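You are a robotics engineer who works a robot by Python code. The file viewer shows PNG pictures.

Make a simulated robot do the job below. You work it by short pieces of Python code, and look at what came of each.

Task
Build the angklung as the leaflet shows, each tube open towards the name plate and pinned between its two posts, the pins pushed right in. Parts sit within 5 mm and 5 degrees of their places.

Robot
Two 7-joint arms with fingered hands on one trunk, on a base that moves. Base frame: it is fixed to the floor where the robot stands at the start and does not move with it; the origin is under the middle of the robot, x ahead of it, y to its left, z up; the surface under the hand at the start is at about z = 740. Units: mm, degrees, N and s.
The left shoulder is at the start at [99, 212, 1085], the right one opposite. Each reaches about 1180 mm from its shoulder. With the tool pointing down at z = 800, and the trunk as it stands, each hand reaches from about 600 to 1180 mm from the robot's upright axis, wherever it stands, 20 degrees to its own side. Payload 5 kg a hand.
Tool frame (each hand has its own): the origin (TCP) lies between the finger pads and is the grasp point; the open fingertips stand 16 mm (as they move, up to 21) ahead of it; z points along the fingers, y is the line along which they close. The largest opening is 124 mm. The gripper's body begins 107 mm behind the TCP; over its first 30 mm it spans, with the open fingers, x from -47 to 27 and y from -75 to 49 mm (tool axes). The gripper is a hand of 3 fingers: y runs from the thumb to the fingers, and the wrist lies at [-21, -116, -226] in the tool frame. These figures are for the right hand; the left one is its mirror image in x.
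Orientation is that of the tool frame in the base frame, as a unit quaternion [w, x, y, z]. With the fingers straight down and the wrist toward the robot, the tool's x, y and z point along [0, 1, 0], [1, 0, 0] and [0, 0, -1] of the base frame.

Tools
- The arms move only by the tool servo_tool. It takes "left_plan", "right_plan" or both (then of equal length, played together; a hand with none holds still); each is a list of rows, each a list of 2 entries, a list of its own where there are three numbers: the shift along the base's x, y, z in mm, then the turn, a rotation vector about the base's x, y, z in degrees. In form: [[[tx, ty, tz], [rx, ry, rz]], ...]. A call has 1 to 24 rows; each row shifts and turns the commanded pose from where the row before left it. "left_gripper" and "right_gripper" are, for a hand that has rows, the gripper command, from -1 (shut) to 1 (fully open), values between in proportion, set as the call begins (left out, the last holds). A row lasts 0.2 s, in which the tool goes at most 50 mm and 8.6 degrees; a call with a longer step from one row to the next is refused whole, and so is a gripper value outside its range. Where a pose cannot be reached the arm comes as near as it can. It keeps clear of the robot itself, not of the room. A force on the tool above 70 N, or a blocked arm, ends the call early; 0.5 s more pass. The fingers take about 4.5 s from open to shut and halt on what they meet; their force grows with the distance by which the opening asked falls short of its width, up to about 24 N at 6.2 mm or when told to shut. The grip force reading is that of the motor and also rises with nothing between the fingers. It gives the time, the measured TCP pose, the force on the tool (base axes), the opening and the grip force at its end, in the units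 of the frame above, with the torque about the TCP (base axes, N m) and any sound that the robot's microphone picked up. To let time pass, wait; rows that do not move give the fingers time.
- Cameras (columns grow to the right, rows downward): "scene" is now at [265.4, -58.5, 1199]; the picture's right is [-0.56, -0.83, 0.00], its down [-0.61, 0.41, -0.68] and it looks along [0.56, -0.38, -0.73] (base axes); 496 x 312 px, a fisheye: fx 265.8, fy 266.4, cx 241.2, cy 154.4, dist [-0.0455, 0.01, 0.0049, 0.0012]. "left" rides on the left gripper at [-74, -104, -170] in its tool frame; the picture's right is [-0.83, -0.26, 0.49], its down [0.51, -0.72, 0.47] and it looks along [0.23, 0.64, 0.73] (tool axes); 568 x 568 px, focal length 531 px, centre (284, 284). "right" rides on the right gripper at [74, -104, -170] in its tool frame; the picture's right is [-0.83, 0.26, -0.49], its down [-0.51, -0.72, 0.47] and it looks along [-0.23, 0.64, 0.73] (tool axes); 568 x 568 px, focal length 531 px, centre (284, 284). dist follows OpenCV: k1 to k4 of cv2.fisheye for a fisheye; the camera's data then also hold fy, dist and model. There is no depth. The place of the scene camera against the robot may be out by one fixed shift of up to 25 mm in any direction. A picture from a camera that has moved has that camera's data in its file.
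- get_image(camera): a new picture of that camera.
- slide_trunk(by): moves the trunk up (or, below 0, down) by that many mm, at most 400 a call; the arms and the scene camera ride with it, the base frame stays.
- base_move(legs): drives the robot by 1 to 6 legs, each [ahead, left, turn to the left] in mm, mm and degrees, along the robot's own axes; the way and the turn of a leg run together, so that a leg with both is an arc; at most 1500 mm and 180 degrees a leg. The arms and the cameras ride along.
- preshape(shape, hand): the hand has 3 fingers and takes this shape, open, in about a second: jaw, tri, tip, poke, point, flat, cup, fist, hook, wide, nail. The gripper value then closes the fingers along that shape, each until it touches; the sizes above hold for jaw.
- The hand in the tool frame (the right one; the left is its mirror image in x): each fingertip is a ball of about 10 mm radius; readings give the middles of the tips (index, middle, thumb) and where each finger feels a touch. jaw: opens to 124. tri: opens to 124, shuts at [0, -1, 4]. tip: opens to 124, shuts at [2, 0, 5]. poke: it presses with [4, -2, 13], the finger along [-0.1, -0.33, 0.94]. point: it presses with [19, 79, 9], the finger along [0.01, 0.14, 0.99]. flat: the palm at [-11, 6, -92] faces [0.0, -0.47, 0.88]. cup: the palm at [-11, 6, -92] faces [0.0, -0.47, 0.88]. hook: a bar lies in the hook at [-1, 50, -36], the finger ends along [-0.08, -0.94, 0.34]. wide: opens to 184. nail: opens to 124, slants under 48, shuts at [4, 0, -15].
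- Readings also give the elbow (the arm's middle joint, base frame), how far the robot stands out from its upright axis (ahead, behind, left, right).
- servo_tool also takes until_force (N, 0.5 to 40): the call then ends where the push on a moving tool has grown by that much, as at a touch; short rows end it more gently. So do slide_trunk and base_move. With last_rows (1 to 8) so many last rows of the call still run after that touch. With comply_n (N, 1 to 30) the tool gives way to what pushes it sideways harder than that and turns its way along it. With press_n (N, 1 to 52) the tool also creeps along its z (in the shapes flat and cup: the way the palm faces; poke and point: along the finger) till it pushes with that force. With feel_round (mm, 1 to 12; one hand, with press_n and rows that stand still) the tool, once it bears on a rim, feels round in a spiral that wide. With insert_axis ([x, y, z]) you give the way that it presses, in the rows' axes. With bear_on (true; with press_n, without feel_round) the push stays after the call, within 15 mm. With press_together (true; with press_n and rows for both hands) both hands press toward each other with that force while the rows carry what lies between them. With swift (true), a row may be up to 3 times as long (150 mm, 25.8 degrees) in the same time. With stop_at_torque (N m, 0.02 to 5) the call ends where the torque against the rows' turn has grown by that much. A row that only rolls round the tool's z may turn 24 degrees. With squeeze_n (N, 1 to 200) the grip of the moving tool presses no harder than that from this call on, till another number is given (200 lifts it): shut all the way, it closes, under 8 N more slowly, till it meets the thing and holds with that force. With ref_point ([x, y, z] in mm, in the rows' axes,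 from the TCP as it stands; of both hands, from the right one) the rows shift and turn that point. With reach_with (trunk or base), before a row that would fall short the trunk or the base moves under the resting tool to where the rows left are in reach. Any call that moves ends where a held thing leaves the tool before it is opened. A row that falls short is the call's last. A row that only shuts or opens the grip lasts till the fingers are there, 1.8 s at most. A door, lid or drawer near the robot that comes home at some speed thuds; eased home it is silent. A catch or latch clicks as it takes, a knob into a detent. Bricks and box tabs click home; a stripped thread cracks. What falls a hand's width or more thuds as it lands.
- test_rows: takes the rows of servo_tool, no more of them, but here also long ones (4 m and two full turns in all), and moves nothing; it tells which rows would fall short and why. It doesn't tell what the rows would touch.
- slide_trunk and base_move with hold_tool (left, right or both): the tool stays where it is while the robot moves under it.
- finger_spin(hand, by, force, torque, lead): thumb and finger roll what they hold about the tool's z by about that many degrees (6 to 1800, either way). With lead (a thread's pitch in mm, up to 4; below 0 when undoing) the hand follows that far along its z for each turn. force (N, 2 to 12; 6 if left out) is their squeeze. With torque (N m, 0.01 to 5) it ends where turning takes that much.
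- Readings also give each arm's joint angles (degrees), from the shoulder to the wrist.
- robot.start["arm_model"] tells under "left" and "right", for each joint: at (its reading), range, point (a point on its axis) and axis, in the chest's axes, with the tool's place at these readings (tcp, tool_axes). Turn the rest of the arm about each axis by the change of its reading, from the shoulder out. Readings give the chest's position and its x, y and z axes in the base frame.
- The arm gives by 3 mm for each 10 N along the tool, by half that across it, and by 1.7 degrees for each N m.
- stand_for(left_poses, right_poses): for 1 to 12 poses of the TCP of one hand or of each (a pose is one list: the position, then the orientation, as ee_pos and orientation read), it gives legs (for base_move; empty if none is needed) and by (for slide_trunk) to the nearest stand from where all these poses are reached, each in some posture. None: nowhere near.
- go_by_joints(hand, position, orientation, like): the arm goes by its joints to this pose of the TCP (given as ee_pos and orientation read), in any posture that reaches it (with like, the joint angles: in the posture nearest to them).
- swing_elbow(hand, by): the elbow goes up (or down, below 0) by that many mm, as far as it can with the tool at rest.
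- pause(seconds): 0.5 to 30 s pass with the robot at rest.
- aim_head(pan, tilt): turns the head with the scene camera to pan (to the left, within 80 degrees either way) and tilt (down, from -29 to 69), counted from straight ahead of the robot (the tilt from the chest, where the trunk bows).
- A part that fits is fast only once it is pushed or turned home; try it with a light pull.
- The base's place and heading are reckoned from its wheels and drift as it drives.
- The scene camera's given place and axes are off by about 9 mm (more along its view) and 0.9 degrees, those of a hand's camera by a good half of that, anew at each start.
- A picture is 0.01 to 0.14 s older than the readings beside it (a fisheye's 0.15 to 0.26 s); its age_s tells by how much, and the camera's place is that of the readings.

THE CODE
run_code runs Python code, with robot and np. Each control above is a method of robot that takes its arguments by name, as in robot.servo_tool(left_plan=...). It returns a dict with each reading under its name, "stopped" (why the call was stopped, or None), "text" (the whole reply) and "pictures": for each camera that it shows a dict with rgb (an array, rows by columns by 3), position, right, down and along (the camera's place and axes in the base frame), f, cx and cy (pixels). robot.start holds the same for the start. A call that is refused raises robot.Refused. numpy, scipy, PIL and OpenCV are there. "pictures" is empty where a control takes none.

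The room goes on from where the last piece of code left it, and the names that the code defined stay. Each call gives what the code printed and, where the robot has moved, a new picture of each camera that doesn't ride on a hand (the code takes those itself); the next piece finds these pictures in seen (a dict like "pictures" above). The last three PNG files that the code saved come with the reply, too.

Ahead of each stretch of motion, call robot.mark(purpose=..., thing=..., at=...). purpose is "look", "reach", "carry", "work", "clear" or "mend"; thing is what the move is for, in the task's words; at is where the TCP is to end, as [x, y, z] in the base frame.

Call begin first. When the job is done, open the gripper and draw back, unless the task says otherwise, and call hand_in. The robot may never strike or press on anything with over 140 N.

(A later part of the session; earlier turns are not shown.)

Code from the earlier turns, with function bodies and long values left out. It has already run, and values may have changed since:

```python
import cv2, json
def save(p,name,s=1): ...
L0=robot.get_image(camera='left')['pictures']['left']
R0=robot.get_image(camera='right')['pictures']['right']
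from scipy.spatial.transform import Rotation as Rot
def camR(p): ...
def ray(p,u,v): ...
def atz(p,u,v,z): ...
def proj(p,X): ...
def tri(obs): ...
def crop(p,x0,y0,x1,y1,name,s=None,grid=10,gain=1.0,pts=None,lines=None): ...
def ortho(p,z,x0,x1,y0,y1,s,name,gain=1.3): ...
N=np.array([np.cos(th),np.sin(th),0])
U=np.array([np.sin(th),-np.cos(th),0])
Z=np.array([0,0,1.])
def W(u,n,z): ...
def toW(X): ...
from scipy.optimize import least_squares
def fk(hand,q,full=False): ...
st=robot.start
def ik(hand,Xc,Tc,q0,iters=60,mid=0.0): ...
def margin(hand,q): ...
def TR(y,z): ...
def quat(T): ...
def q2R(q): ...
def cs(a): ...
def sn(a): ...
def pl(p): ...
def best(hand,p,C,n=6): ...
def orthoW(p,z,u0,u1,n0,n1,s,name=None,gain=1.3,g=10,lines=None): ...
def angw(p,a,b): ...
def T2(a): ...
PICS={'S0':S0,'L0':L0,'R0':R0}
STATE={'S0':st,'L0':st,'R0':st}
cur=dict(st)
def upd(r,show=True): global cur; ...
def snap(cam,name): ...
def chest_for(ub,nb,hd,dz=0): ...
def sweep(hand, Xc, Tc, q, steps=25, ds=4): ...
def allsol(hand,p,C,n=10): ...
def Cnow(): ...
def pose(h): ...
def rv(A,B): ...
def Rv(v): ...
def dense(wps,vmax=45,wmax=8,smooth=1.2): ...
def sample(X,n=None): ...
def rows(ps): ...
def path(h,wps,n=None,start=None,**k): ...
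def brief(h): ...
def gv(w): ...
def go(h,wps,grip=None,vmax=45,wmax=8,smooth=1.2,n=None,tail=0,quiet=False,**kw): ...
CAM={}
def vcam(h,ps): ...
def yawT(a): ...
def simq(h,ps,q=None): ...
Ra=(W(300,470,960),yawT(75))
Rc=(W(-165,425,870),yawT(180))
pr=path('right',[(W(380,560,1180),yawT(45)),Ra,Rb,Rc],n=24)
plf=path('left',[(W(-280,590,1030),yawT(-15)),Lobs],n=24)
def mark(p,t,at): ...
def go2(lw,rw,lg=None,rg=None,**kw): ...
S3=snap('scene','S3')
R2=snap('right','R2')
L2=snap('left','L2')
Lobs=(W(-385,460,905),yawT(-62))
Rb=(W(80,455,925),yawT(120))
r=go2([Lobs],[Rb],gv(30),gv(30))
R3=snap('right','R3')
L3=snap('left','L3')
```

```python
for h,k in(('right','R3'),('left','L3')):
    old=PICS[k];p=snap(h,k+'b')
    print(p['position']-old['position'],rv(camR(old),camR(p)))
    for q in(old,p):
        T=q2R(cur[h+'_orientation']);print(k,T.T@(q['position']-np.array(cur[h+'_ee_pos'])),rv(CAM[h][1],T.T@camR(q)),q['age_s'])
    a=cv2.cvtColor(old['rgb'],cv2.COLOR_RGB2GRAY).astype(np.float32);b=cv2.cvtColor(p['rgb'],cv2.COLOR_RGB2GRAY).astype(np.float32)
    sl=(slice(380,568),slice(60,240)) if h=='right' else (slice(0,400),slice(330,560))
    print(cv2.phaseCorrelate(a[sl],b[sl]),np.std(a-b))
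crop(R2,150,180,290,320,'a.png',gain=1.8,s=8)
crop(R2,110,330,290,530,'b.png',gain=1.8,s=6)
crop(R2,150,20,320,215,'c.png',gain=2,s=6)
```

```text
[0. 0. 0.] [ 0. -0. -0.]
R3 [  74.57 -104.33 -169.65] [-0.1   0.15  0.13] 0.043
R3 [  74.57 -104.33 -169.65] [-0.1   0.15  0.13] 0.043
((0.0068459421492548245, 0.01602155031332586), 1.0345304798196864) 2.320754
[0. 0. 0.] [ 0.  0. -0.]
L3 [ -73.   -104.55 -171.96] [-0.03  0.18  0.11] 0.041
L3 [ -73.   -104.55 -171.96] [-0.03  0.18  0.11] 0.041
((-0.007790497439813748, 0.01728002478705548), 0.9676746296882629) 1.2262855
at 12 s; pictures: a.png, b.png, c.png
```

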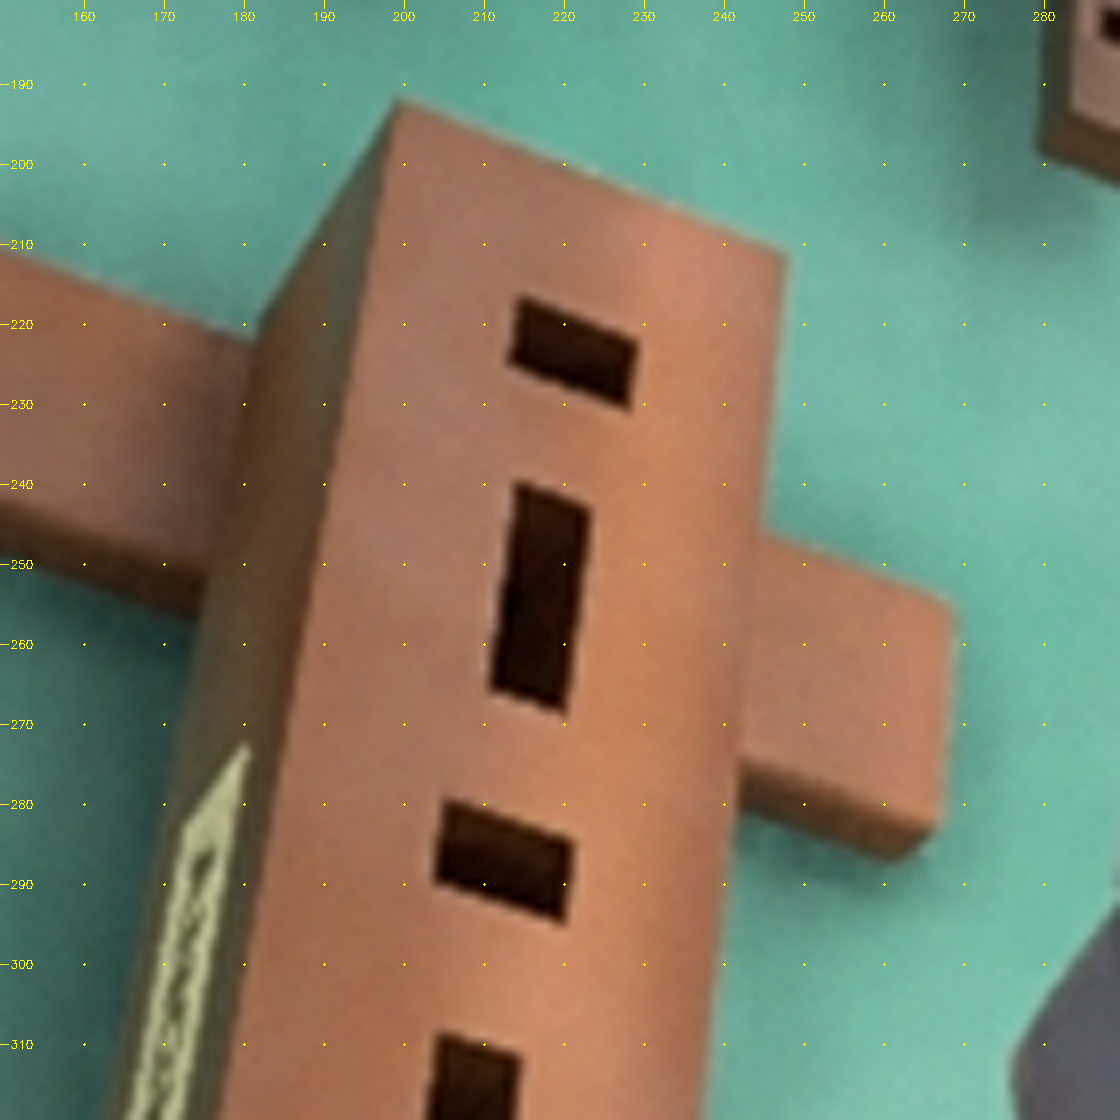

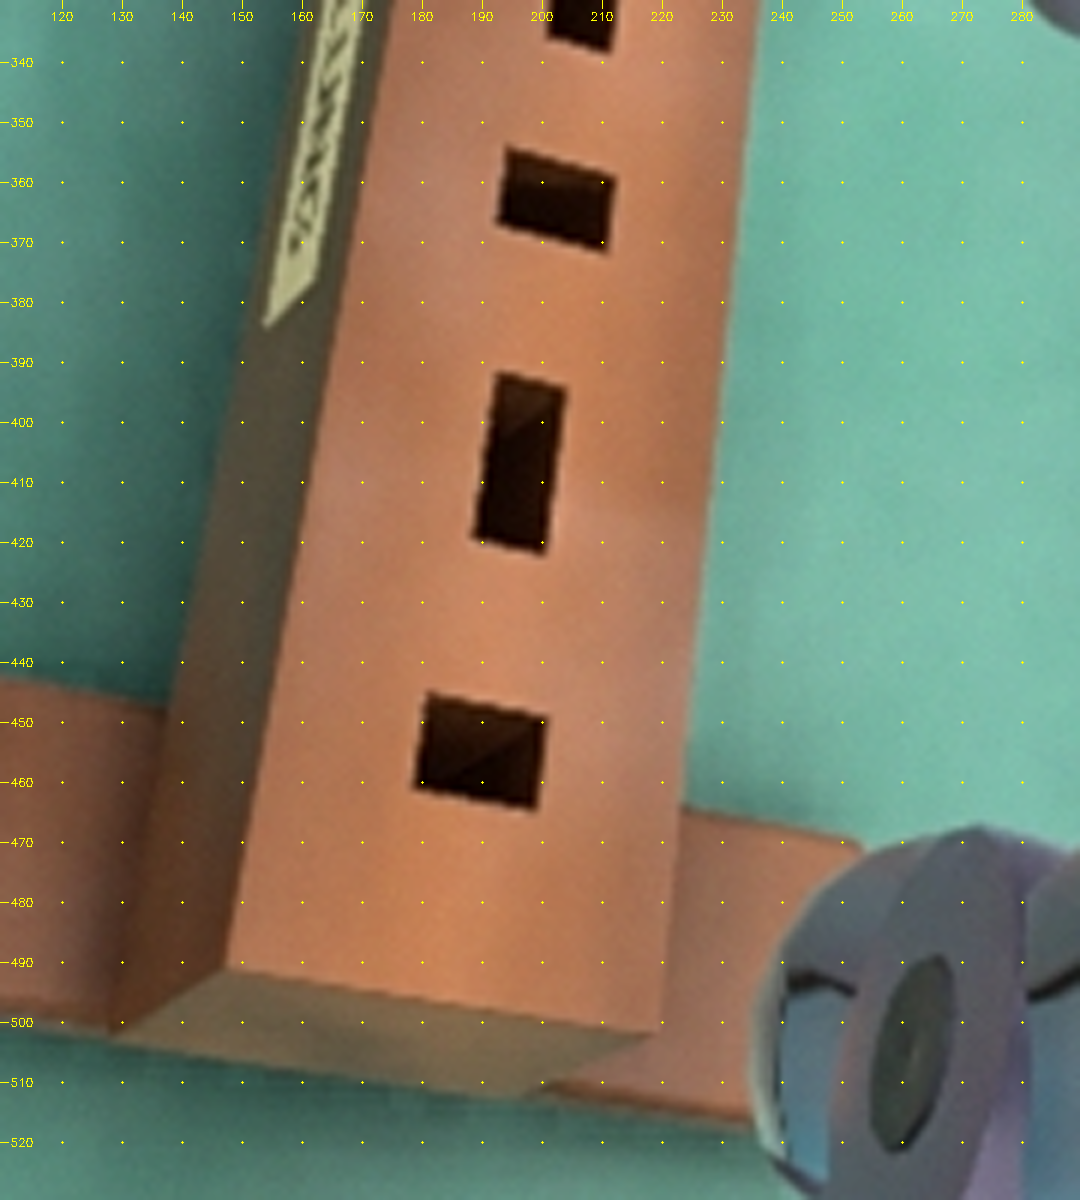

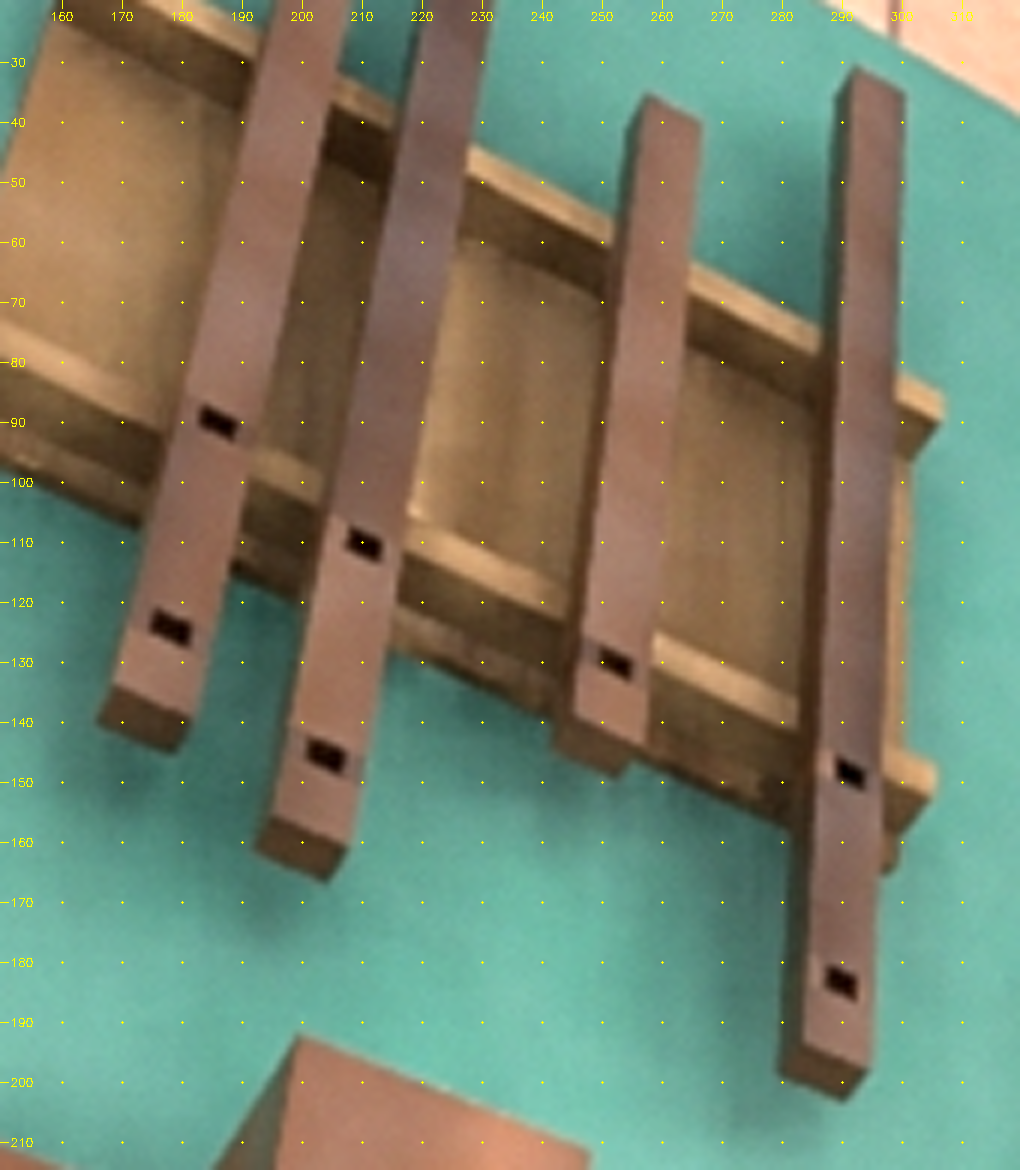

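```python
from scipy import ndimage as ndi
def dark(p,u,v,r=7,s=6):
    x0,y0=int(round(u))-r,int(round(v))-r
    g=p['rgb'][y0:y0+2*r+1,x0:x0+2*r+1,0].astype(np.float32)
    g=cv2.resize(g,None,fx=s,fy=s,interpolation=cv2.INTER_CUBIC);c=int((r+.5)*s)
    w=g[c-int(1.5*s):c+int(1.5*s),c-int(1.5*s):c+int(1.5*s)];i=np.unravel_index(w.argmin(),w.shape);i=(i[0]+c-int(1.5*s),i[1]+c-int(1.5*s))
    lo=w.min();hi=np.percentile(g,75)
    for _ in range(2):
        lab,_n=ndi.label(g<(lo*.55+hi*.45));m=lab==lab[i]
        ring=ndi.binary_dilation(m,iterations=2*s)&~ndi.binary_dilation(m,iterations=s);hi=np.median(g[ring])
    yy,xx=np.nonzero(m)
    return (xx.mean()+.5)/s-.5+x0,(yy.mean()+.5)/s-.5+y0,m.sum()/s/s
seeds={'R2':dict(A1=(289.8,183.2),A2=(291.4,148.5),B1=(252.2,130),C1=(204,145.5),C2=(210.4,110.2),D1=(178.2,124.2),D2=(186,90),h1=(221,223.5),s1=(217,254),h2=(212.5,287),s2=(207.5,323.5),h3=(202.3,363),s3=(196.3,407),h4=(190,455)),
'R3':dict(C1=(302.3,388),h1=(227,498),s1=(183,537)),
'L2':dict(A2=(541,243)),
'L3':dict(A1=(309.3,102.5),A2=(300.5,145.5),B1=(349.5,132),C1=(408,72),C2=(403.7,118),D1=(440.7,72.5),D2=(438.3,120.5)),
'S0':dict(A2=(146,211.7),B1=(149.2,234),C2=(153,258),D2=(148.4,274.2),h1=(240,219.6),s1=(257.6,214.7),h2=(274.8,209.5),s2=(291.5,204.3),h3=(307,199.2),s3=(322,194.3),h4=(335.8,189.4)),
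'S1':dict(h1=(217.7,239),s1=(228.6,236),h2=(239.7,232.7),s2=(250.4,229.6),h3=(261,226.3),s3=(271.7,223.2),h4=(281.7,220),A2=(159.3,232),B1=(162,246.5),D2=(162.5,271.5)),
'S3':dict(h1=(258,233.7),s1=(269.3,233.3),h2=(280.8,232.7),s2=(292,232),h3=(302.5,231),s3=(313.5,230),h4=(324,229))}
OBS=[]
for k,d in seeds.items():
    for nme,(u,v) in d.items():
        rr={'R2':22,'R3':28}.get(k,11) if nme[0] in'hs' else (7 if k[0]!='S' else 4)
        a,b,ar=dark(PICS[k],u,v,rr)
        if np.hypot(a-u,b-v)>1: print('!',k,nme,(u,v),round(a,1),round(b,1),ar);a,b=u,v
        OBS.append((k,nme,a,b,.25))
man={'R2':dict(bNL=(199.3,191.5),bFL=(247.9,211.7),bNR=(147.2,490.8),bFR=(219.3,502),lfBL=(341,168.3),lfKR=(487.7,566.5)),
'R3':dict(bNL=(234.5,440.3),lfBL=(479.7,519.7)),
'L2':dict(lfTL=(194.2,8.2),lfBL=(437,256.7)),
'L0':dict(lfTL=(405.7,203)),'R0':dict(lfTR=(104.7,8),stFL=(114.3,418.5),lfKR=(68.5,247)),'R1':dict(lfTR=(31.3,265.7),stFL=(54.8,485),lfKR=(29.8,353.7)),
'S0':dict(lfTL=(104.7,53),lfTR=(301,29.3),lfBL=(130.5,188.3),stFL=(343,115),bNL=(229.8,235.5),bNR=(351.3,195),bFR=(340,177.3)),
'S1':dict(lfTL=(125.5,127),lfTR=(263,106),lfBL=(147,215.7),stFL=(299.5,159.7)),
'S3':dict(lfTL=(189.7,106.7),lfTR=(328.7,113),lfBL=(192.5,196.3))}
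for k,d in man.items():
    for nme,(u,v) in d.items(): OBS.append((k,nme,u,v,.5 if nme[0]=='b' else 1.))
def camname(k): return {'S':'scene','L':'left','R':'right'}[k[0]]
CAL={c:np.zeros(6) for c in('scene','left','right')};CAL['shift']=np.zeros(3)
def fix(p,c,cal=None,dp=None):
    cal=cal or CAL;R=camR(p);m=cal[c];o=p['position']+R@m[:3]+(cal['shift'] if c=='scene' else 0);R=R@Rv(m[3:])
    if dp is not None: o=o+dp[:3];R=Rv(dp[3:])@R
    q=dict(p);q.update(position=o,right=R[:,0],down=R[:,1],along=R[:,2]);return q
def BA(OBS,extra=None,sp=.7,sr=.07,verbose=True):
    ks=sorted({o[0] for o in OBS});ns=sorted({o[1] for o in OBS})
    X0=[tri([(fix(PICS[o[0]],camname(o[0])),o[2],o[3]) for o in OBS if o[1]==n])[0] for n in ns]
    by={k:[o for o in OBS if o[0]==k] for k in ks}
    def un(x):
        cal=dict(scene=x[:6],left=x[6:12],right=x[12:18],shift=x[18:21]);dp=dict(zip(ks,x[21:21+6*len(ks)].reshape(-1,6)));P=dict(zip(ns,x[21+6*len(ks):].reshape(-1,3)));return cal,dp,P
    def f(x):
        cal,dp,P=un(x);r=[]
        for k in ks:
            q=fix(PICS[k],camname(k),cal,dp[k]);r.append(((proj(q,[P[o[1]] for o in by[k]])-np.array([o[2:4] for o in by[k]]))/np.array([o[4] for o in by[k]])[:,None]).ravel())
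        for k in ks: r.append(dp[k]/np.array([sp]*3+[sr]*3))
        r+=[cal['scene']/[6,6,9,.6,.6,.6],cal['left']/[3,3,5,.35,.35,.35],cal['right']/[3,3,5,.35,.35,.35],cal['shift']/14]
        if extra: r+=extra(cal,dp,P)
        return np.concatenate(r)
    x0=np.r_[CAL['scene'],CAL['left'],CAL['right'],CAL['shift'],np.zeros(6*len(ks)),np.ravel(X0)]
    s=least_squares(f,x0,loss='soft_l1',f_scale=2);cal,dp,P=un(s.x);sd=un(np.sqrt(np.diag(np.linalg.inv(s.jac.T@s.jac))))
    if verbose:
        print('cost',2*s.cost,'dof',len(s.fun)-len(x0))
        for c in cal: print(c,cal[c],sd[0][c])
        for k in ks:
            q=fix(PICS[k],camname(k),cal,dp[k]);e=proj(q,[P[o[1]] for o in by[k]])-np.array([o[2:4] for o in by[k]]);print(k,dp[k],'rms',np.sqrt((e**2).mean()).round(2))
        for n in ns: print(n,toW(P[n]),sd[2][n].round(1))
    return cal,dp,P
def flat(cal,dp,P):
    r=[]
    for g in(['h1','h2','h3','h4','s1','s2','s3','bNL','bFL','bNR','bFR'],['A1','A2','B1','C1','C2','D1','D2']):
        z=np.array([P[n][2] for n in g if n in P]);r.append((z-z.mean())/.1)
    return r
OBS=[o for o in OBS if o[1]!='bFL']
cal,dp,P=BA(OBS,flat)
```

```text
cost 31.42426733123107 dof 117
scene [ 1.07 -1.78  0.25 -0.58  0.89  0.38] [4.31 5.04 6.28 0.2  0.18 0.12]
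left [-0.05  3.96 -3.69 -0.13 -0.14 -0.01] [2.02 2.16 2.41 0.22 0.2  0.16]
right [-0.66 -0.57 -1.63 -0.07  0.24  0.78] [1.8  1.79 2.36 0.17 0.14 0.12]
shift [  5.15 -11.83   6.25] [4.35 4.49 7.2 ]
L0 [-0.11  0.07 -0.1   0.    0.01  0.  ] rms 0.14
L2 [-0.21  0.12  0.03  0.    0.01 -0.  ] rms 0.18
L3 [ 0.11 -0.14  0.03 -0.01 -0.01  0.01] rms 0.05
R0 [ 0.41  0.35  0.49  0.03 -0.04  0.01] rms 0.28
R1 [-0.12 -0.22 -0.1  -0.02  0.01 -0.  ] rms 0.24
R2 [-0.25 -0.19 -0.13 -0.01 -0.   -0.03] rms 0.12
R3 [ 0.17  0.06 -0.22 -0.01  0.    0.01] rms 0.18
S0 [ 0.04  0.1  -0.13  0.01  0.01 -0.01] rms 0.21
S1 [-0.01 -0.1   0.22 -0.02 -0.    0.01] rms 0.19
S3 [-0.02 -0.02 -0.07  0.01  0.   -0.01] rms 0.2
A1 [-46.51 569.48 766.78] [1.1 1.  3.2]
A2 [-101.79  570.58  766.77] [1.1 1.  3.2]
B1 [-102.54  520.48  766.78] [1.  1.  3.2]
C1 [-48.03 469.59 766.79] [1.  1.1 3.2]
C2 [-103.62  470.56  766.78] [1.  1.1 3.2]
D1 [-62.11 440.25 766.79] [1.  1.1 3.2]
D2 [-117.54  441.15  766.8 ] [1.  1.1 3.2]
bFR [290.5  509.67 792.47] [1.  1.1 3. ]
bNL [ 39.16 465.19 792.48] [1.  1.1 3. ]
bNR [290.   461.91 792.47] [1.  1.1 3. ]
h1 [ 65.44 488.44 792.48] [1. 1. 3.]
h2 [131.91 487.54 792.48] [1. 1. 3.]
h3 [198.22 486.84 792.48] [0.9 1.  3. ]
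h4 [264.51 485.96 792.48] [0.9 1.1 3.1]
lfBL [-137.42  656.83  743.19] [1.5 1.2 3.4]
lfKR [301.76 801.93 740.84] [3.6 1.2 4.8]
lfTL [-120.82  807.98 1002.57] [1.7 1.4 3.2]
lfTR [ 298.09  762.42 1001.06] [2.  1.1 3.3]
s1 [ 98.94 488.06 792.47] [1. 1. 3.]
s2 [165.16 487.29 792.46] [0.9 1.  3. ]
s3 [231.49 486.38 792.46] [0.9 1.  3. ]
stFL [439.11 701.73 769.58] [2.  1.3 4.8]
at 12 s; pictures: none, as the robot has not moved
```

```python
CAL=cal
CMD={h:pose(h) for h in('left','right')}
def campose(h,p):
    T=camR(p)@CAM[h][1].T;u_,_,v_=np.linalg.svd(T);T=u_@v_;return p['position']-T@CAM[h][0],T
def recam():
    for h in('left','right'):
        a=[];b=[];seenc=set()
        for k,p in PICS.items():
            if camname(k)==h and STATE[k]['clock'] not in seenc:
                s=STATE[k];seenc.add(s['clock']);T=q2R(s[h+'_orientation']);a.append(T.T@(p['position']-np.array(s[h+'_ee_pos'])));b.append(T.T@camR(p))
        CAM[h]=(np.mean(a,0),Rot.from_matrix(np.array(b)).mean().as_matrix());print(h,len(a),CAM[h][0],np.std(a,0))
recam()
CMD={'left':campose('left',L3),'right':campose('right',R3)}
def path(h,wps,n=None,start=None,**k): return sample(dense([start or CMD[h]]+list(wps),**k),n)
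def meas(h):
    p=robot.get_image(camera=h)['pictures'][h];return campose(h,p)
def go(h,wps,grip=None,vmax=45,wmax=8,smooth=1.2,n=None,tail=0,quiet=False,**kw):
    rs=rows(path(h,wps,n=n,vmax=vmax,wmax=wmax,smooth=smooth))+[[[0,0,0],[0,0,0]]]*tail
    while rs:
        a={h+'_plan':rs[:24]};rs=rs[24:]
        if grip is not None: a[h+'_gripper']=grip
        r=upd(robot.servo_tool(**a,**kw),False)
        if r['stopped']: break
    m=meas(h)
    CMD[h]=m if r['stopped'] else wps[-1]
    if not quiet: brief(h);print('   by cam',toW(m[0]),'err',toW(m[0]-wps[-1][0]),toW(rv(wps[-1][1],m[1])))
    return r
Rc=(W(-165,435,815),yawT(179.2))
print(robot.test_rows(right_plan=rows(path('right',[(W(-110,440,890),yawT(170)),Rc])))['text'])
r=go('right',[(W(-110,440,890),yawT(170)),Rc],tail=1)
R4=snap('right','R4');L4=snap('left','L4');S5=snap('scene','S5')
def tipsW(h,k=None):
    s=STATE[k] if k else cur
    p,T=campose(h,PICS[k]) if k and camname(k)==h else (np.array(s[h+'_ee_pos']),q2R(s[h+'_orientation']))
    return p+np.array(s[h+'_fingertips'])@T.T
def ballline(q,X,r=10):
    d=X-q['position'];d/=np.linalg.norm(d);a=np.cross(d,[.1,.2,1]);a/=np.linalg.norm(a);b=np.cross(d,a);t=np.linspace(0,2*np.pi,40)
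    return proj(q,X+r*(np.outer(np.cos(t),a)+np.outer(np.sin(t),b)))
def F(k): return fix(PICS[k],camname(k))
crop(R4,0,150,420,568,'b.png',gain=1.6,grid=20,s=3,lines=[ballline(F('R4'),X) for X in tipsW('right','R4')],pts=proj(F('R4'),[P[n] for n in('D1','D2','C1','C2','B1')]))
crop(L4,220,0,568,500,'c.png',gain=1.8,grid=20,s=3,lines=[ballline(F('L4'),X) for X in list(tipsW('right','R4'))+list(tipsW('left','L4'))])
```

```text
left 4 [ -73.29 -103.21 -170.69] [0.39 0.9  0.76]
right 4 [  73.04 -104.69 -170.44] [1.01 0.28 0.92]
right hand would fall short: row 6, 7, 8, 9, 10 (row 6: joint 1, 2 at its end (1 is at the shoulder); short by 14.0 mm and 4.0 degrees; another posture of the arm reaches the last pose; with reach_with the robot looks for a place from which the rows are in reach)
right fingertips at the last pose, as now bent (base frame): [[440.0, 38.0, 810.0], [447.0, 61.0, 810.0], [490.0, 31.0, 812.0]]
right W [-62.53 446.98 900.7 ] F [0.6 0.4 0.5] M [ 0.01  0.01 -0.03] w 30.9 gf 0.1 stop None
   q [-66.5, 146.7, 47.2, 112.2, -48.0, 44.9, 83.5] elbow [ 315.  547. 1398.] tips [[7.6, 24.3, 4.8], [-15.3, 23.6, 5.0], [-0.3, -25.8, 2.6]] chest [8.3, -1.2, 1355.3]
   > right hand out of reach, approached as far as the arm can: row 6 (row 6: joint 1, 2 at its end (1 is at the shoulder); short by 16.0 mm and 4.0 degrees)
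   > right joints allow a turn about the tool's z of: [40.0, 0.0]
   by cam [-60.73 444.96 900.89] err [104.27   9.96  85.89] [  0.34   0.45 -22.27]
at 14 s; pictures: scene, b.png, c.png
```

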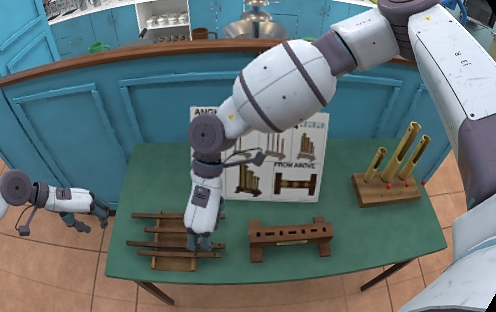

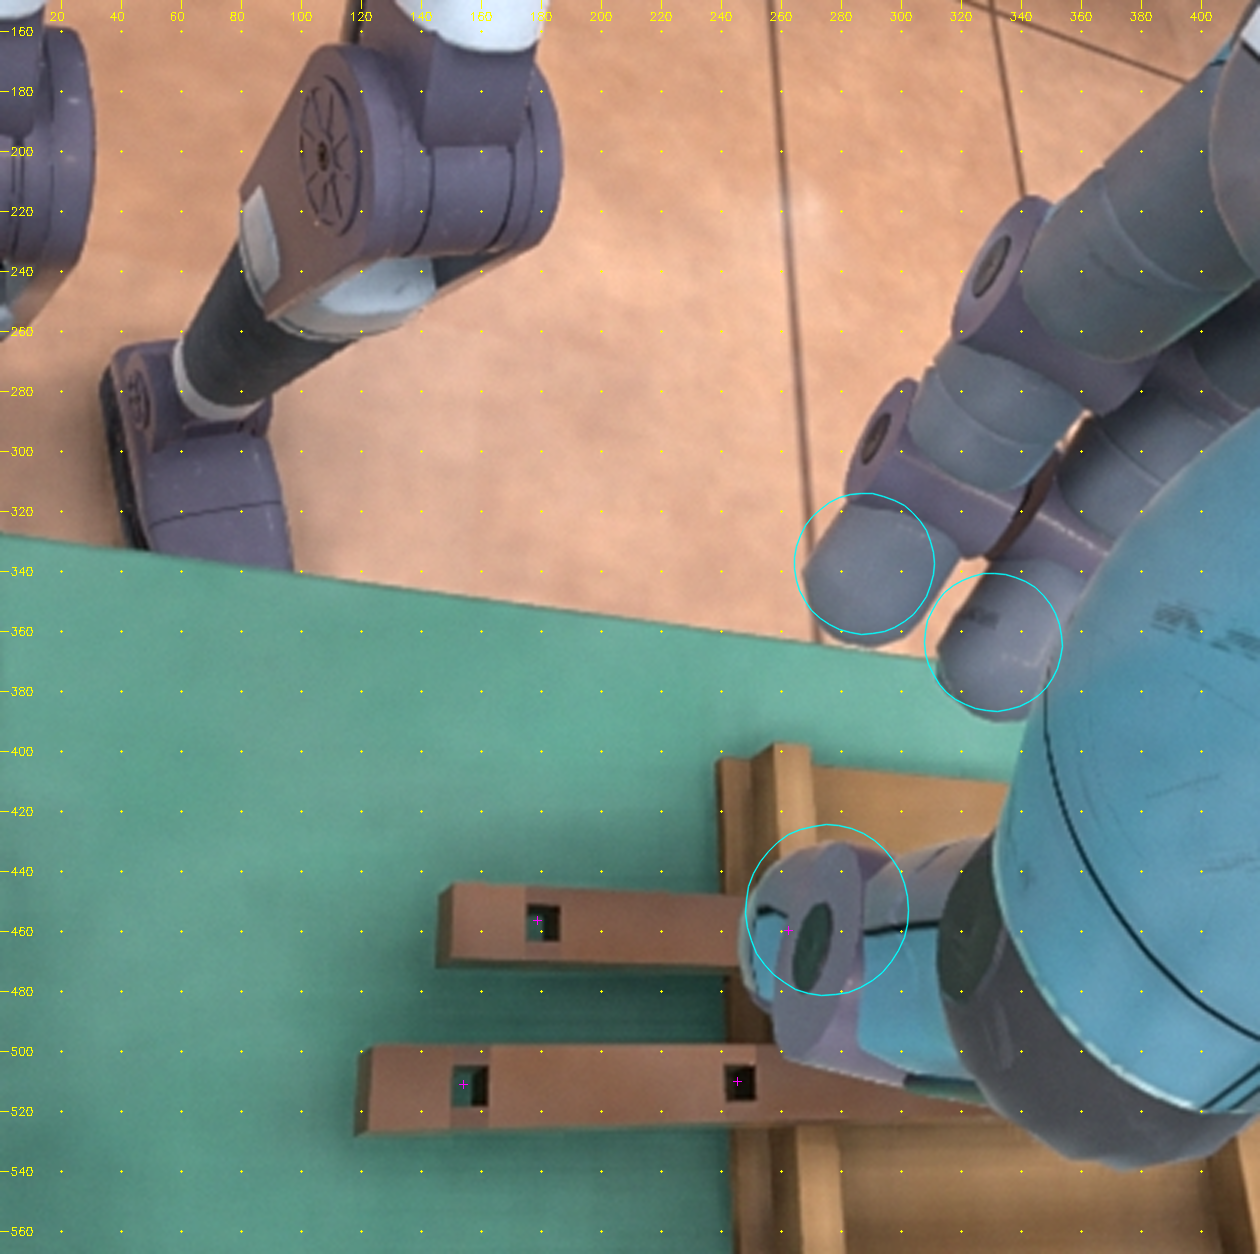

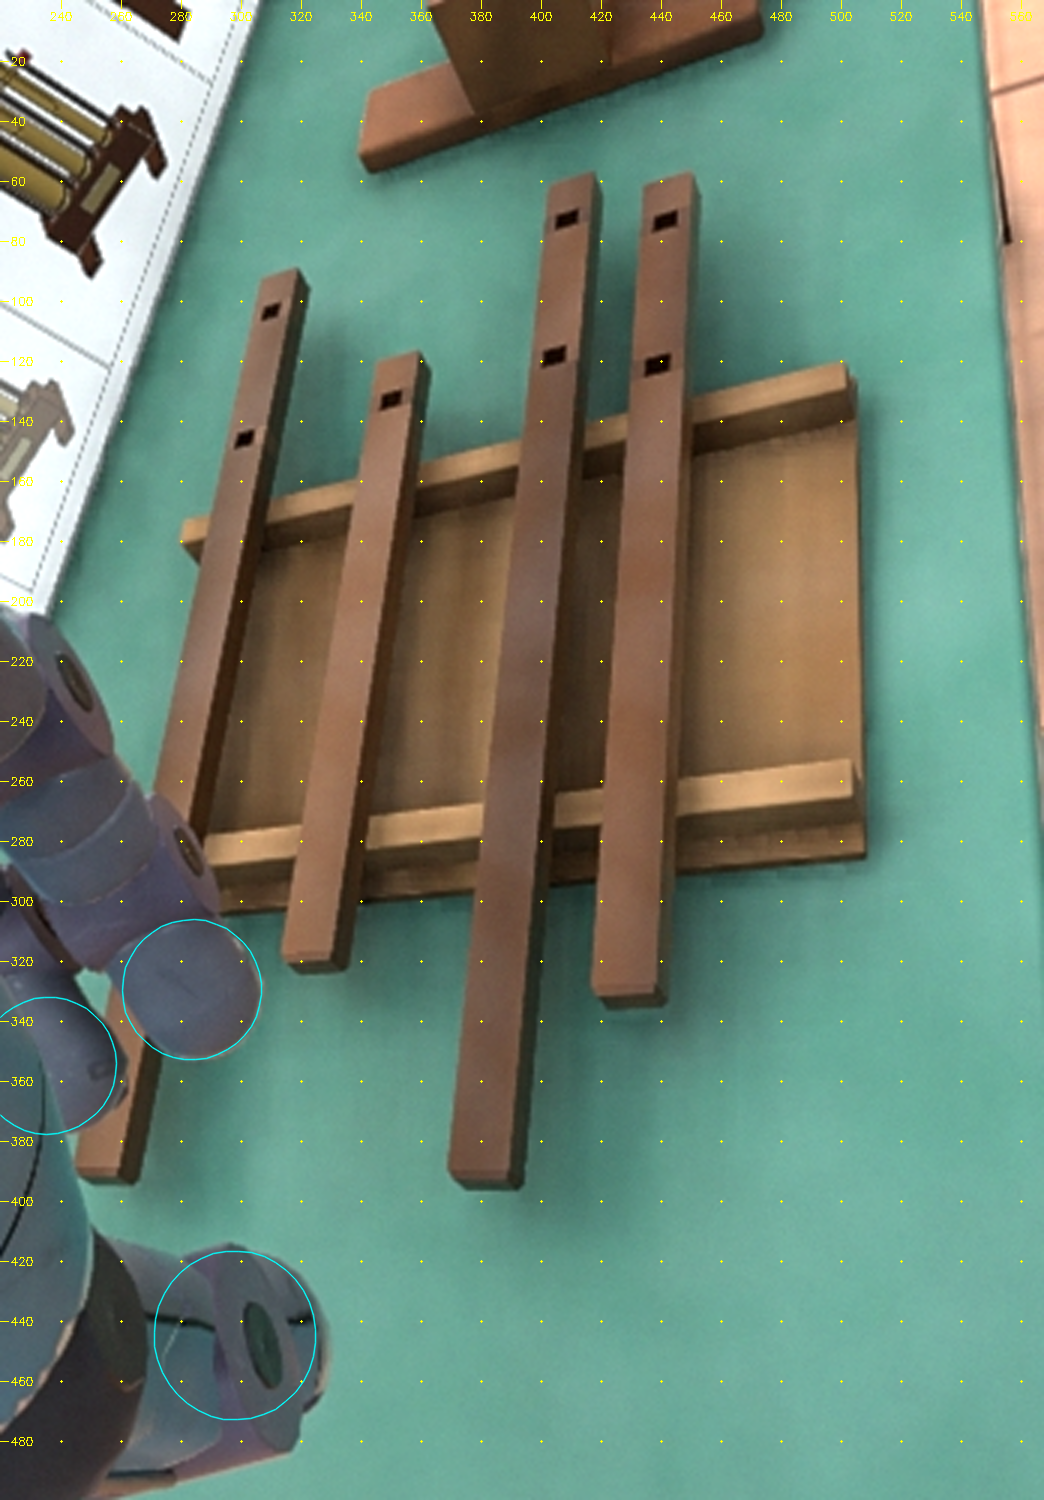

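```python
def armW(h,q,C=None):
    C=C or Cnow();X,T,Pp,A=fk(h,q,True);Pp=Pp@C[1].T+C[0];return C[0]+C[1]@X,C[1]@T,Pp[1],Pp[3],Pp[5]
def spheres(h,q,C=None):
    X,T,S,E,Wr=armW(h,q,C);m=1 if h=='right' else -1;out=[]
    for t in np.linspace(.3,1,6): out.append((S+(E-S)*t,70))
    for t,r_ in zip(np.linspace(0,1,11),[65,60,55,60,70,72,72,68,55,42,48]): out.append((E+(Wr-E)*t,r_))
    for p,r_ in(((-18,-80,-180),38),((-10,-45,-140),40),((-5,-5,-120),36),((-5,25,-95),34),((74,-104,-170),28)): out.append((X+T@(np.array(p)*[m,1,1]),r_))
    return out
def clear_(h,q,pts,C=None): return min(np.linalg.norm(pts-c,axis=1).min()-r_ for c,r_ in spheres(h,q,C))
def postpts(us,tops): return np.array([W(u,487.5,z) for u,t in zip(us,tops) for z in np.linspace(792,t,15)])
pp=postpts([65,132,198],[1068,1068,1013])
for nm,p in(('D',(W(-165,430,767),yawT(179.2))),('B',(W(-185,521,767),yawT(179.2)))):
    s=[q for q in allsol('right',p,Cnow(),20) if q[5]>0 and q[1]<90];s.sort(key=lambda q:armW('right',q)[3][2])
    for q in s[-16::2]: print(nm,q.round(),round(margin('right',q)),toW(armW('right',q)[3]).round(),round(clear_('right',q,pp)))
qn=np.array(cur['right_joint angles'])
hov=(W(-150,438,880),yawT(179.2))
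s=[q for q in allsol('right',hov,Cnow(),20) if q[5]>0 and q[1]<90];qe=min(s,key=lambda q:abs(q[2]+122));print(qe)
for t in np.linspace(0,1,9):
    X,T,S,E,Wr=armW('right',qn+(qe-qn)*t);print(toW(X).round(),toW(T[:,2]),toW(E).round(),toW(Wr).round())
```

```text
D [ 63.  23. -80.  91. -90.  89.  81.] 26 [ 245.  465. 1061.] -56
D [ 71.  23. -90.  91. -83.  81.  81.] 34 [ 241.  494. 1104.] -40
D [  78.   23. -100.   91.  -77.   74.   80.] 41 [ 229.  519. 1148.] -24
D [  85.   21. -110.   91.  -69.   67.   77.] 37 [ 211.  538. 1192.] 1
D [  91.   18. -119.   91.  -61.   61.   74.] 28 [ 186.  551. 1236.] 27
D [  97.   14. -128.   91.  -52.   55.   69.] 19 [ 156.  557. 1276.] 50
D [ 102.   10. -136.   91.  -42.   50.   64.] 11 [ 123.  558. 1311.] 71
D [ 106.    6. -143.   91.  -32.   46.   57.] 4 [  89.  553. 1341.] 90
B [ 64.  17. -72.  76. -93.  96.  72.] 19 [ 199.  466. 1059.] -36
B [ 70.  18. -83.  76. -85.  90.  72.] 25 [ 201.  492. 1096.] -21
B [ 76.  18. -93.  76. -77.  83.  70.] 32 [ 196.  514. 1136.] 9
B [  83.   18. -103.   76.  -68.   77.   68.] 38 [ 185.  532. 1176.] 30
B [  88.   16. -113.   76.  -60.   71.   66.] 34 [ 167.  545. 1215.] 50
B [  94.   13. -123.   76.  -50.   66.   62.] 24 [ 144.  552. 1253.] 71
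B [  99.    9. -132.   76.  -41.   61.   57.] 15 [ 116.  554. 1286.] 91
B [ 103.    5. -140.   76.  -30.   58.   51.] 7 [  86.  551. 1316.] 111
[ 104.64   20.7  -122.5   100.6   -52.22   60.65   75.21]
[-62. 446. 900.] [-0.01  0.01 -1.  ] [ 315.  548. 1399.] [ -34.  560. 1126.]
[155. 584. 952.] [ 0.16  0.15 -0.97] [ 453.  465. 1492.] [ 177.  647. 1197.]
[321. 597. 976.] [ 0.19  0.14 -0.97] [ 570.  352. 1493.] [ 366.  638. 1223.]
[368. 553. 929.] [ 0.04  0.08 -1.  ] [ 638.  266. 1407.] [ 462.  590. 1162.]
[280. 516. 859.] [-0.19 -0.   -0.98] [ 642.  250. 1279.] [ 427.  569. 1060.]
[109. 491. 831.] [-0.38 -0.11 -0.92] [ 581.  311. 1173.] [281. 583. 994.]
[-57. 451. 849.] [-0.41 -0.22 -0.88] [ 472.  418. 1142.] [ 91. 593. 999.]
[-149.  413.  870.] [-0.26 -0.22 -0.94] [ 339.  519. 1203.] [ -73.  575. 1050.]
[-150.  438.  880.] [ 0.  0. -1.] [ 206.  565. 1340.] [-170.  554. 1106.]
at 14 s; pictures: none, as the robot has not moved
```

```python
def leafpts():
    BL=P['lfBL'];TL=P['lfTL'];TRr=P['lfTR']
    return np.array([BL+(TL-BL)*a+(TRr-TL)*b for a in np.linspace(0,1,16) for b in np.linspace(0,1,22)])
LEAF=leafpts()
STAND=np.array([W(u,n,z) for u,n,t in((487,665,930),(572,664,1040),(657,663,985),(522,588,860),(607,587,860),(692,586,860)) for z in np.linspace(770,t,12)])
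def cupR(t,yaw=0,roll=0):
    T=TR(N,-U*cs(t)-Z*sn(t));return Rv(Z*yaw)@T@Rv([0,0,roll])
tg=[W(65,488,792),W(132,488,792),W(132,488,900),W(65,488,900),W(132,488,1050),W(265,486,792)]
for ps in[(W(330,470,900),cupR(30)),(W(330,480,900),cupR(35,10)),(W(310,470,890),cupR(40,15)),(W(300,450,885),cupR(35,5)),(W(300,460,880),cupR(30,10))]:
    c=vcam('right',ps);print(toW(ps[0]),toW(c['position']).round(),proj(c,tg).round().tolist())
    s=[q for q in allsol('right',ps,Cnow(),30) if q[1]<88 and q[5]>-5]
    s.sort(key=lambda q:np.linalg.norm(q-np.array([60,75,-85,125,20,20,80])))
    for q in s[:2]:print('    ',q.round(),toW(armW('right',q)[3]).round())
```

```text
[330. 470. 900.] [ 441.  365. 1048.] [[76.0, 465.0], [136.0, 467.0], [23.0, 381.0], [-35.0, 387.0], [-228.0, 190.0], [291.0, 475.0]]
     [-63.  65.  32. 114.   3.  23. 118.] [ 669.   39. 1276.]
     [-61.  63.  31. 114.  -3.  23. 123.] [ 666.   30. 1266.]
[330. 480. 900.] [ 444.  394. 1058.] [[77.0, 409.0], [131.0, 424.0], [31.0, 332.0], [-23.0, 324.0], [-203.0, 118.0], [277.0, 468.0]]
     [-59.  67.  33. 111. -19.  28. 135.] [ 670.   64. 1271.]
     [-56.  65.  32. 111. -25.  29. 140.] [ 667.   53. 1258.]
[310. 470. 890.] [ 418.  391. 1056.] [[87.0, 359.0], [144.0, 381.0], [54.0, 275.0], [-4.0, 260.0], [-169.0, 14.0], [295.0, 443.0]]
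     [-59.  69.  33. 114. -29.  26. 140.] [ 671.   77. 1274.]
     [-62.  70.  34. 114. -24.  25. 135.] [ 672.   87. 1286.]
[300. 450. 885.] [ 406.  354. 1043.] [[93.0, 394.0], [157.0, 402.0], [56.0, 299.0], [-9.0, 301.0], [-184.0, 55.0], [324.0, 424.0]]
     [-64.  67.  31. 117.  -1.  19. 117.] [ 671.   58. 1284.]
     [-62.  66.  30. 117.  -7.  19. 122.] [ 670.   49. 1276.]
[300. 460. 880.] [ 428.  376. 1028.] [[122.0, 394.0], [179.0, 403.0], [73.0, 304.0], [19.0, 304.0], [-167.0, 79.0], [335.0, 433.0]]
     [-56.  69.  24. 111.  -4.  28. 121.] [ 669.   80. 1264.]
     [-53.  67.  23. 111. -10.  28. 126.] [ 666.   68. 1253.]
at 14 s; pictures: none, as the robot has not moved
```

```python
def ikW(h,ps,q0,C=None):
    C=C or Cnow();return ik(h,C[1].T@(ps[0]-C[0]),C[1].T@ps[1],q0)
for ps in[(W(300,460,880),cupR(30,10)),(W(290,490,880),cupR(30,15)),(W(280,500,875),cupR(28,15)),(W(270,500,870),cupR(25,10)),(W(260,510,870),cupR(25,5))]:
    c=vcam('right',ps);print(toW(ps[0]),toW(c['position']).round(),proj(c,tg).round().tolist())
    for q0 in([60,80,-90,118,50,30,70],[90,80,-120,118,50,30,70],[30,60,-50,118,70,30,50]):
        q,e=ikW('right',ps,q0);print('    ',q.round(),round(e,1),toW(armW('right',q)[3]).round())
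```

```text
[300. 460. 880.] [ 428.  376. 1028.] [[122.0, 394.0], [179.0, 403.0], [73.0, 304.0], [19.0, 304.0], [-167.0, 79.0], [335.0, 433.0]]
     [ 51.  96. -99. 111.  42.  35.  82.] 0.0 [ 661.  206. 1357.]
     [  85.   98. -130.  111.   34.   33.   89.] 0.0 [ 668.  178. 1340.]
     [ 10.  97. -62. 111.  50.  39.  77.] 0.1 [ 652.  235. 1372.]
[290. 490. 880.] [ 424.  418. 1028.] [[123.0, 407.0], [176.0, 425.0], [65.0, 326.0], [16.0, 316.0], [-195.0, 93.0], [332.0, 484.0]]
     [  56.   93. -100.  107.   30.   35.   95.] 0.0 [ 657.  220. 1338.]
     [  89.   94. -130.  107.   26.   34.   98.] 0.1 [ 661.  207. 1329.]
     [ 17.  93. -62. 107.  34.  36.  91.] 0.1 [ 653.  234. 1347.]
[280. 500. 875.] [ 419.  429. 1020.] [[127.0, 422.0], [180.0, 442.0], [60.0, 342.0], [14.0, 332.0], [-220.0, 108.0], [342.0, 505.0]]
     [  57.   91. -100.  106.   31.   36.   95.] 0.0 [ 653.  232. 1325.]
     [  89.   91. -131.  106.   30.   36.   96.] 0.0 [ 654.  228. 1323.]
     [ 20.  91. -63. 106.  32.  36.  95.] 0.1 [ 652.  235. 1328.]
[270. 500. 870.] [ 410.  418. 1008.] [[130.0, 451.0], [188.0, 464.0], [57.0, 365.0], [6.0, 363.0], [-248.0, 135.0], [364.0, 509.0]]
     [ 53.  90. -99. 107.  42.  37.  87.] 0.0 [ 651.  236. 1318.]
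     [  86.   90. -132.  107.   43.   37.   87.] 0.0 [ 651.  237. 1319.]
     [ 17.  90. -62. 107.  42.  37.  87.] 0.0 [ 652.  235. 1318.]
[260. 510. 870.] [ 392.  416. 1008.] [[118.0, 490.0], [183.0, 500.0], [41.0, 401.0], [-17.0, 403.0], [-302.0, 162.0], [380.0, 536.0]]
     [ 50.  90. -96. 109.  53.  35.  79.] 0.0 [ 651.  237. 1316.]
     [  82.   89. -128.  109.   54.   35.   78.] 0.0 [ 650.  239. 1317.]
     [ 14.  89. -60. 109.  53.  35.  79.] 0.0 [ 652.  235. 1315.]
at 14 s; pictures: none, as the robot has not moved
```

```python
Robs=(W(285,495,878),cupR(28,15))
qe,e=ikW('right',Robs,[70,80,-110,110,30,35,95]);print(qe,e)
OBST=np.vstack([LEAF,STAND])
def jcheck(h,qa,qb,obst,n=11,pr=True):
    m=1e9
    for t in np.linspace(0,1,n):
        q=qa+(qb-qa)*t;X,T,S,E,Wr=armW(h,q);c=min(clear_(h,q,obst),np.linalg.norm(obst-X,axis=1).min()-45);m=min(m,c,X[2]-820)
        if pr:print(toW(X).round(),toW(T[:,2]),toW(E).round(),round(c))
    return m
m=jcheck('right',qn,qe,OBST)
def gj(h,ps,q):
    r=upd(robot.go_by_joints(hand=h,position=[float(x) for x in ps[0]],orientation=quat(ps[1]),like=[float(x) for x in q]),False)
    m=meas(h);CMD[h]=m if r['stopped'] else ps
    brief(h);print('   by cam',toW(m[0]),'err',toW(m[0]-ps[0]),toW(rv(ps[1],m[1])));return r
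if m>40:
    mark('mend','right arm out of its shoulder limit, making room over the posts',Robs[0])
    r=gj('right',Robs,qe)
    R5=snap('right','R5');save(R5,'a.png',2)
```

```text
[  69.09   91.72 -112.06  105.92   29.93   36.44   95.97] 0.0019094011759118639
[-62. 446. 900.] [-0.01  0.01 -1.  ] [ 315.  548. 1399.] 208
[ 58. 518. 926.] [ 0.15  0.02 -0.99] [ 371.  515. 1476.] 149
[170. 560. 964.] [ 0.23 -0.03 -0.97] [ 429.  463. 1534.] 122
[267. 572. 997.] [ 0.21 -0.11 -0.97] [ 487.  401. 1566.] 119
[ 342.  562. 1015.] [ 0.11 -0.18 -0.98] [ 541.  335. 1573.] 141
[ 390.  541. 1013.] [-0.06 -0.23 -0.97] [ 587.  275. 1556.] 133
[409. 519. 994.] [-0.27 -0.24 -0.93] [ 623.  228. 1519.] 132
[402. 502. 965.] [-0.47 -0.24 -0.85] [ 648.  198. 1469.] 135
[374. 493. 932.] [-0.65 -0.22 -0.73] [ 661.  189. 1415.] 123
[331. 492. 902.] [-0.77 -0.22 -0.59] [ 663.  199. 1366.] 123
[285. 495. 878.] [-0.85 -0.23 -0.47] [ 655.  225. 1328.] 123
right W [284.35 494.74 878.3 ] F [-0.7 -0.4 -0.4] M [-0.02  0.03  0.  ] w 30.9 gf 0.1 stop None
   q [50.8, 91.6, -94.2, 105.9, 31.0, 36.7, 95.0] elbow [ 650.  230. 1332.] tips [[7.6, 24.3, 4.8], [-15.3, 23.6, 5.0], [-0.3, -25.8, 2.6]] chest [8.9, -0.7, 1355.3]
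   by cam [284.72 496.05 878.79] err [-0.28  1.05  0.79] [ 0.05 -0.07  0.01]
at 22 s; pictures: scene, a.png
```

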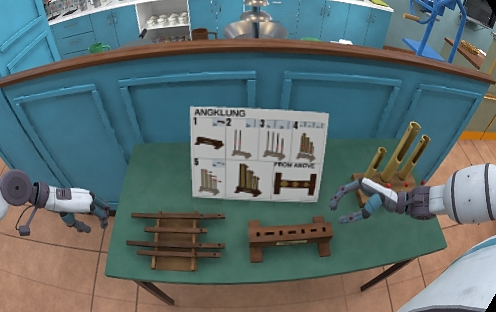

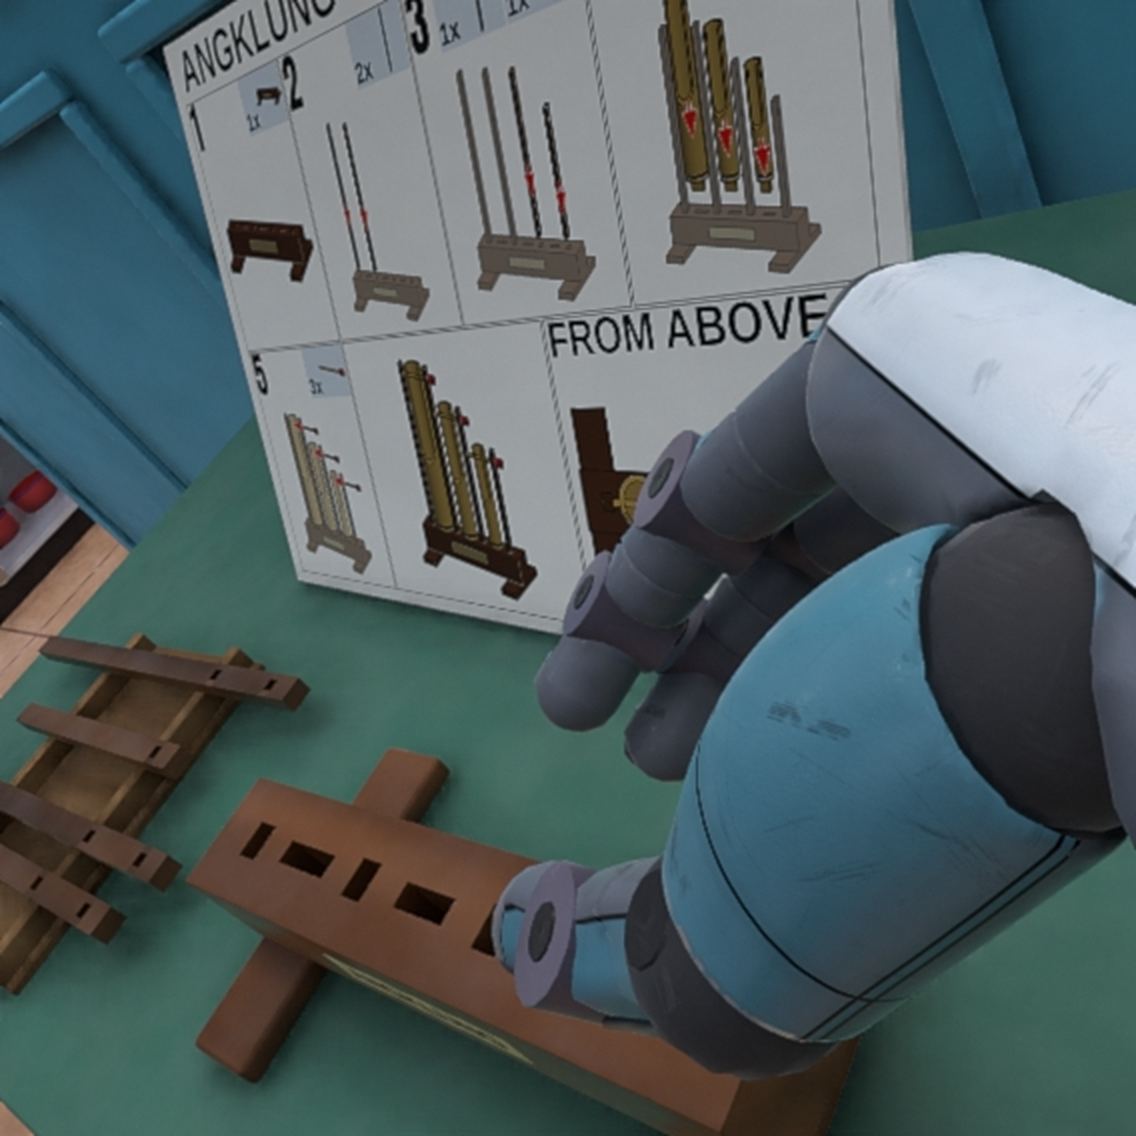

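```python
def ok(h,wps,**k):
    rs=rows(path(h,wps,**k))
    if len(rs)>24: rs=rows(path(h,wps,n=24))
    t=robot.test_rows(**{h+'_plan':rs})['text'];g=t.startswith('every row is in reach')
    if not g: print(t)
    return g
w=[(W(-240,555,865),yawT(-10)),(W(-198,572,800),yawT(-1))]
if ok('left',w):
    mark('reach','first long post',W(-198,572,767))
    r=go('left',w,tail=1)
    L5=snap('left','L5');R6=snap('right','R6');S6=snap('scene','S6')
    crop(L5,150,100,568,568,'a.png',gain=1.8,grid=20,s=3,lines=[ballline(F('L5'),X) for X in tipsW('left','L5')],pts=proj(F('L5'),[P[n] for n in('A1','A2','C1','C2','B1')]))
    crop(R6,0,230,250,490,'b.png',gain=1.8,grid=10,s=5,lines=[ballline(F('R6'),X) for X in tipsW('left','L5')],pts=proj(F('R6'),list(P.values())))
```

```text
left W [-198.5   572.15  798.7 ] F [-0.5  0.2  0.6] M [-0.02 -0.02  0.  ] w 31.8 gf 0.1 stop None
   q [58.4, 38.7, -77.0, 109.8, 20.9, -64.7, 59.8] elbow [-553.  169. 1077.] tips [[-8.3, 24.0, 4.5], [16.7, 25.1, 4.2], [0.1, -26.4, 2.9]] chest [8.1, 0.8, 1356.4]
   > left joints allow a turn about the tool's z of: [220.0, -70.0]
   by cam [-197.04  572.52  798.62] err [ 0.96  0.52 -1.38] [-0.12 -0.06  0.26]
at 25 s; pictures: scene, a.png, b.png
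```

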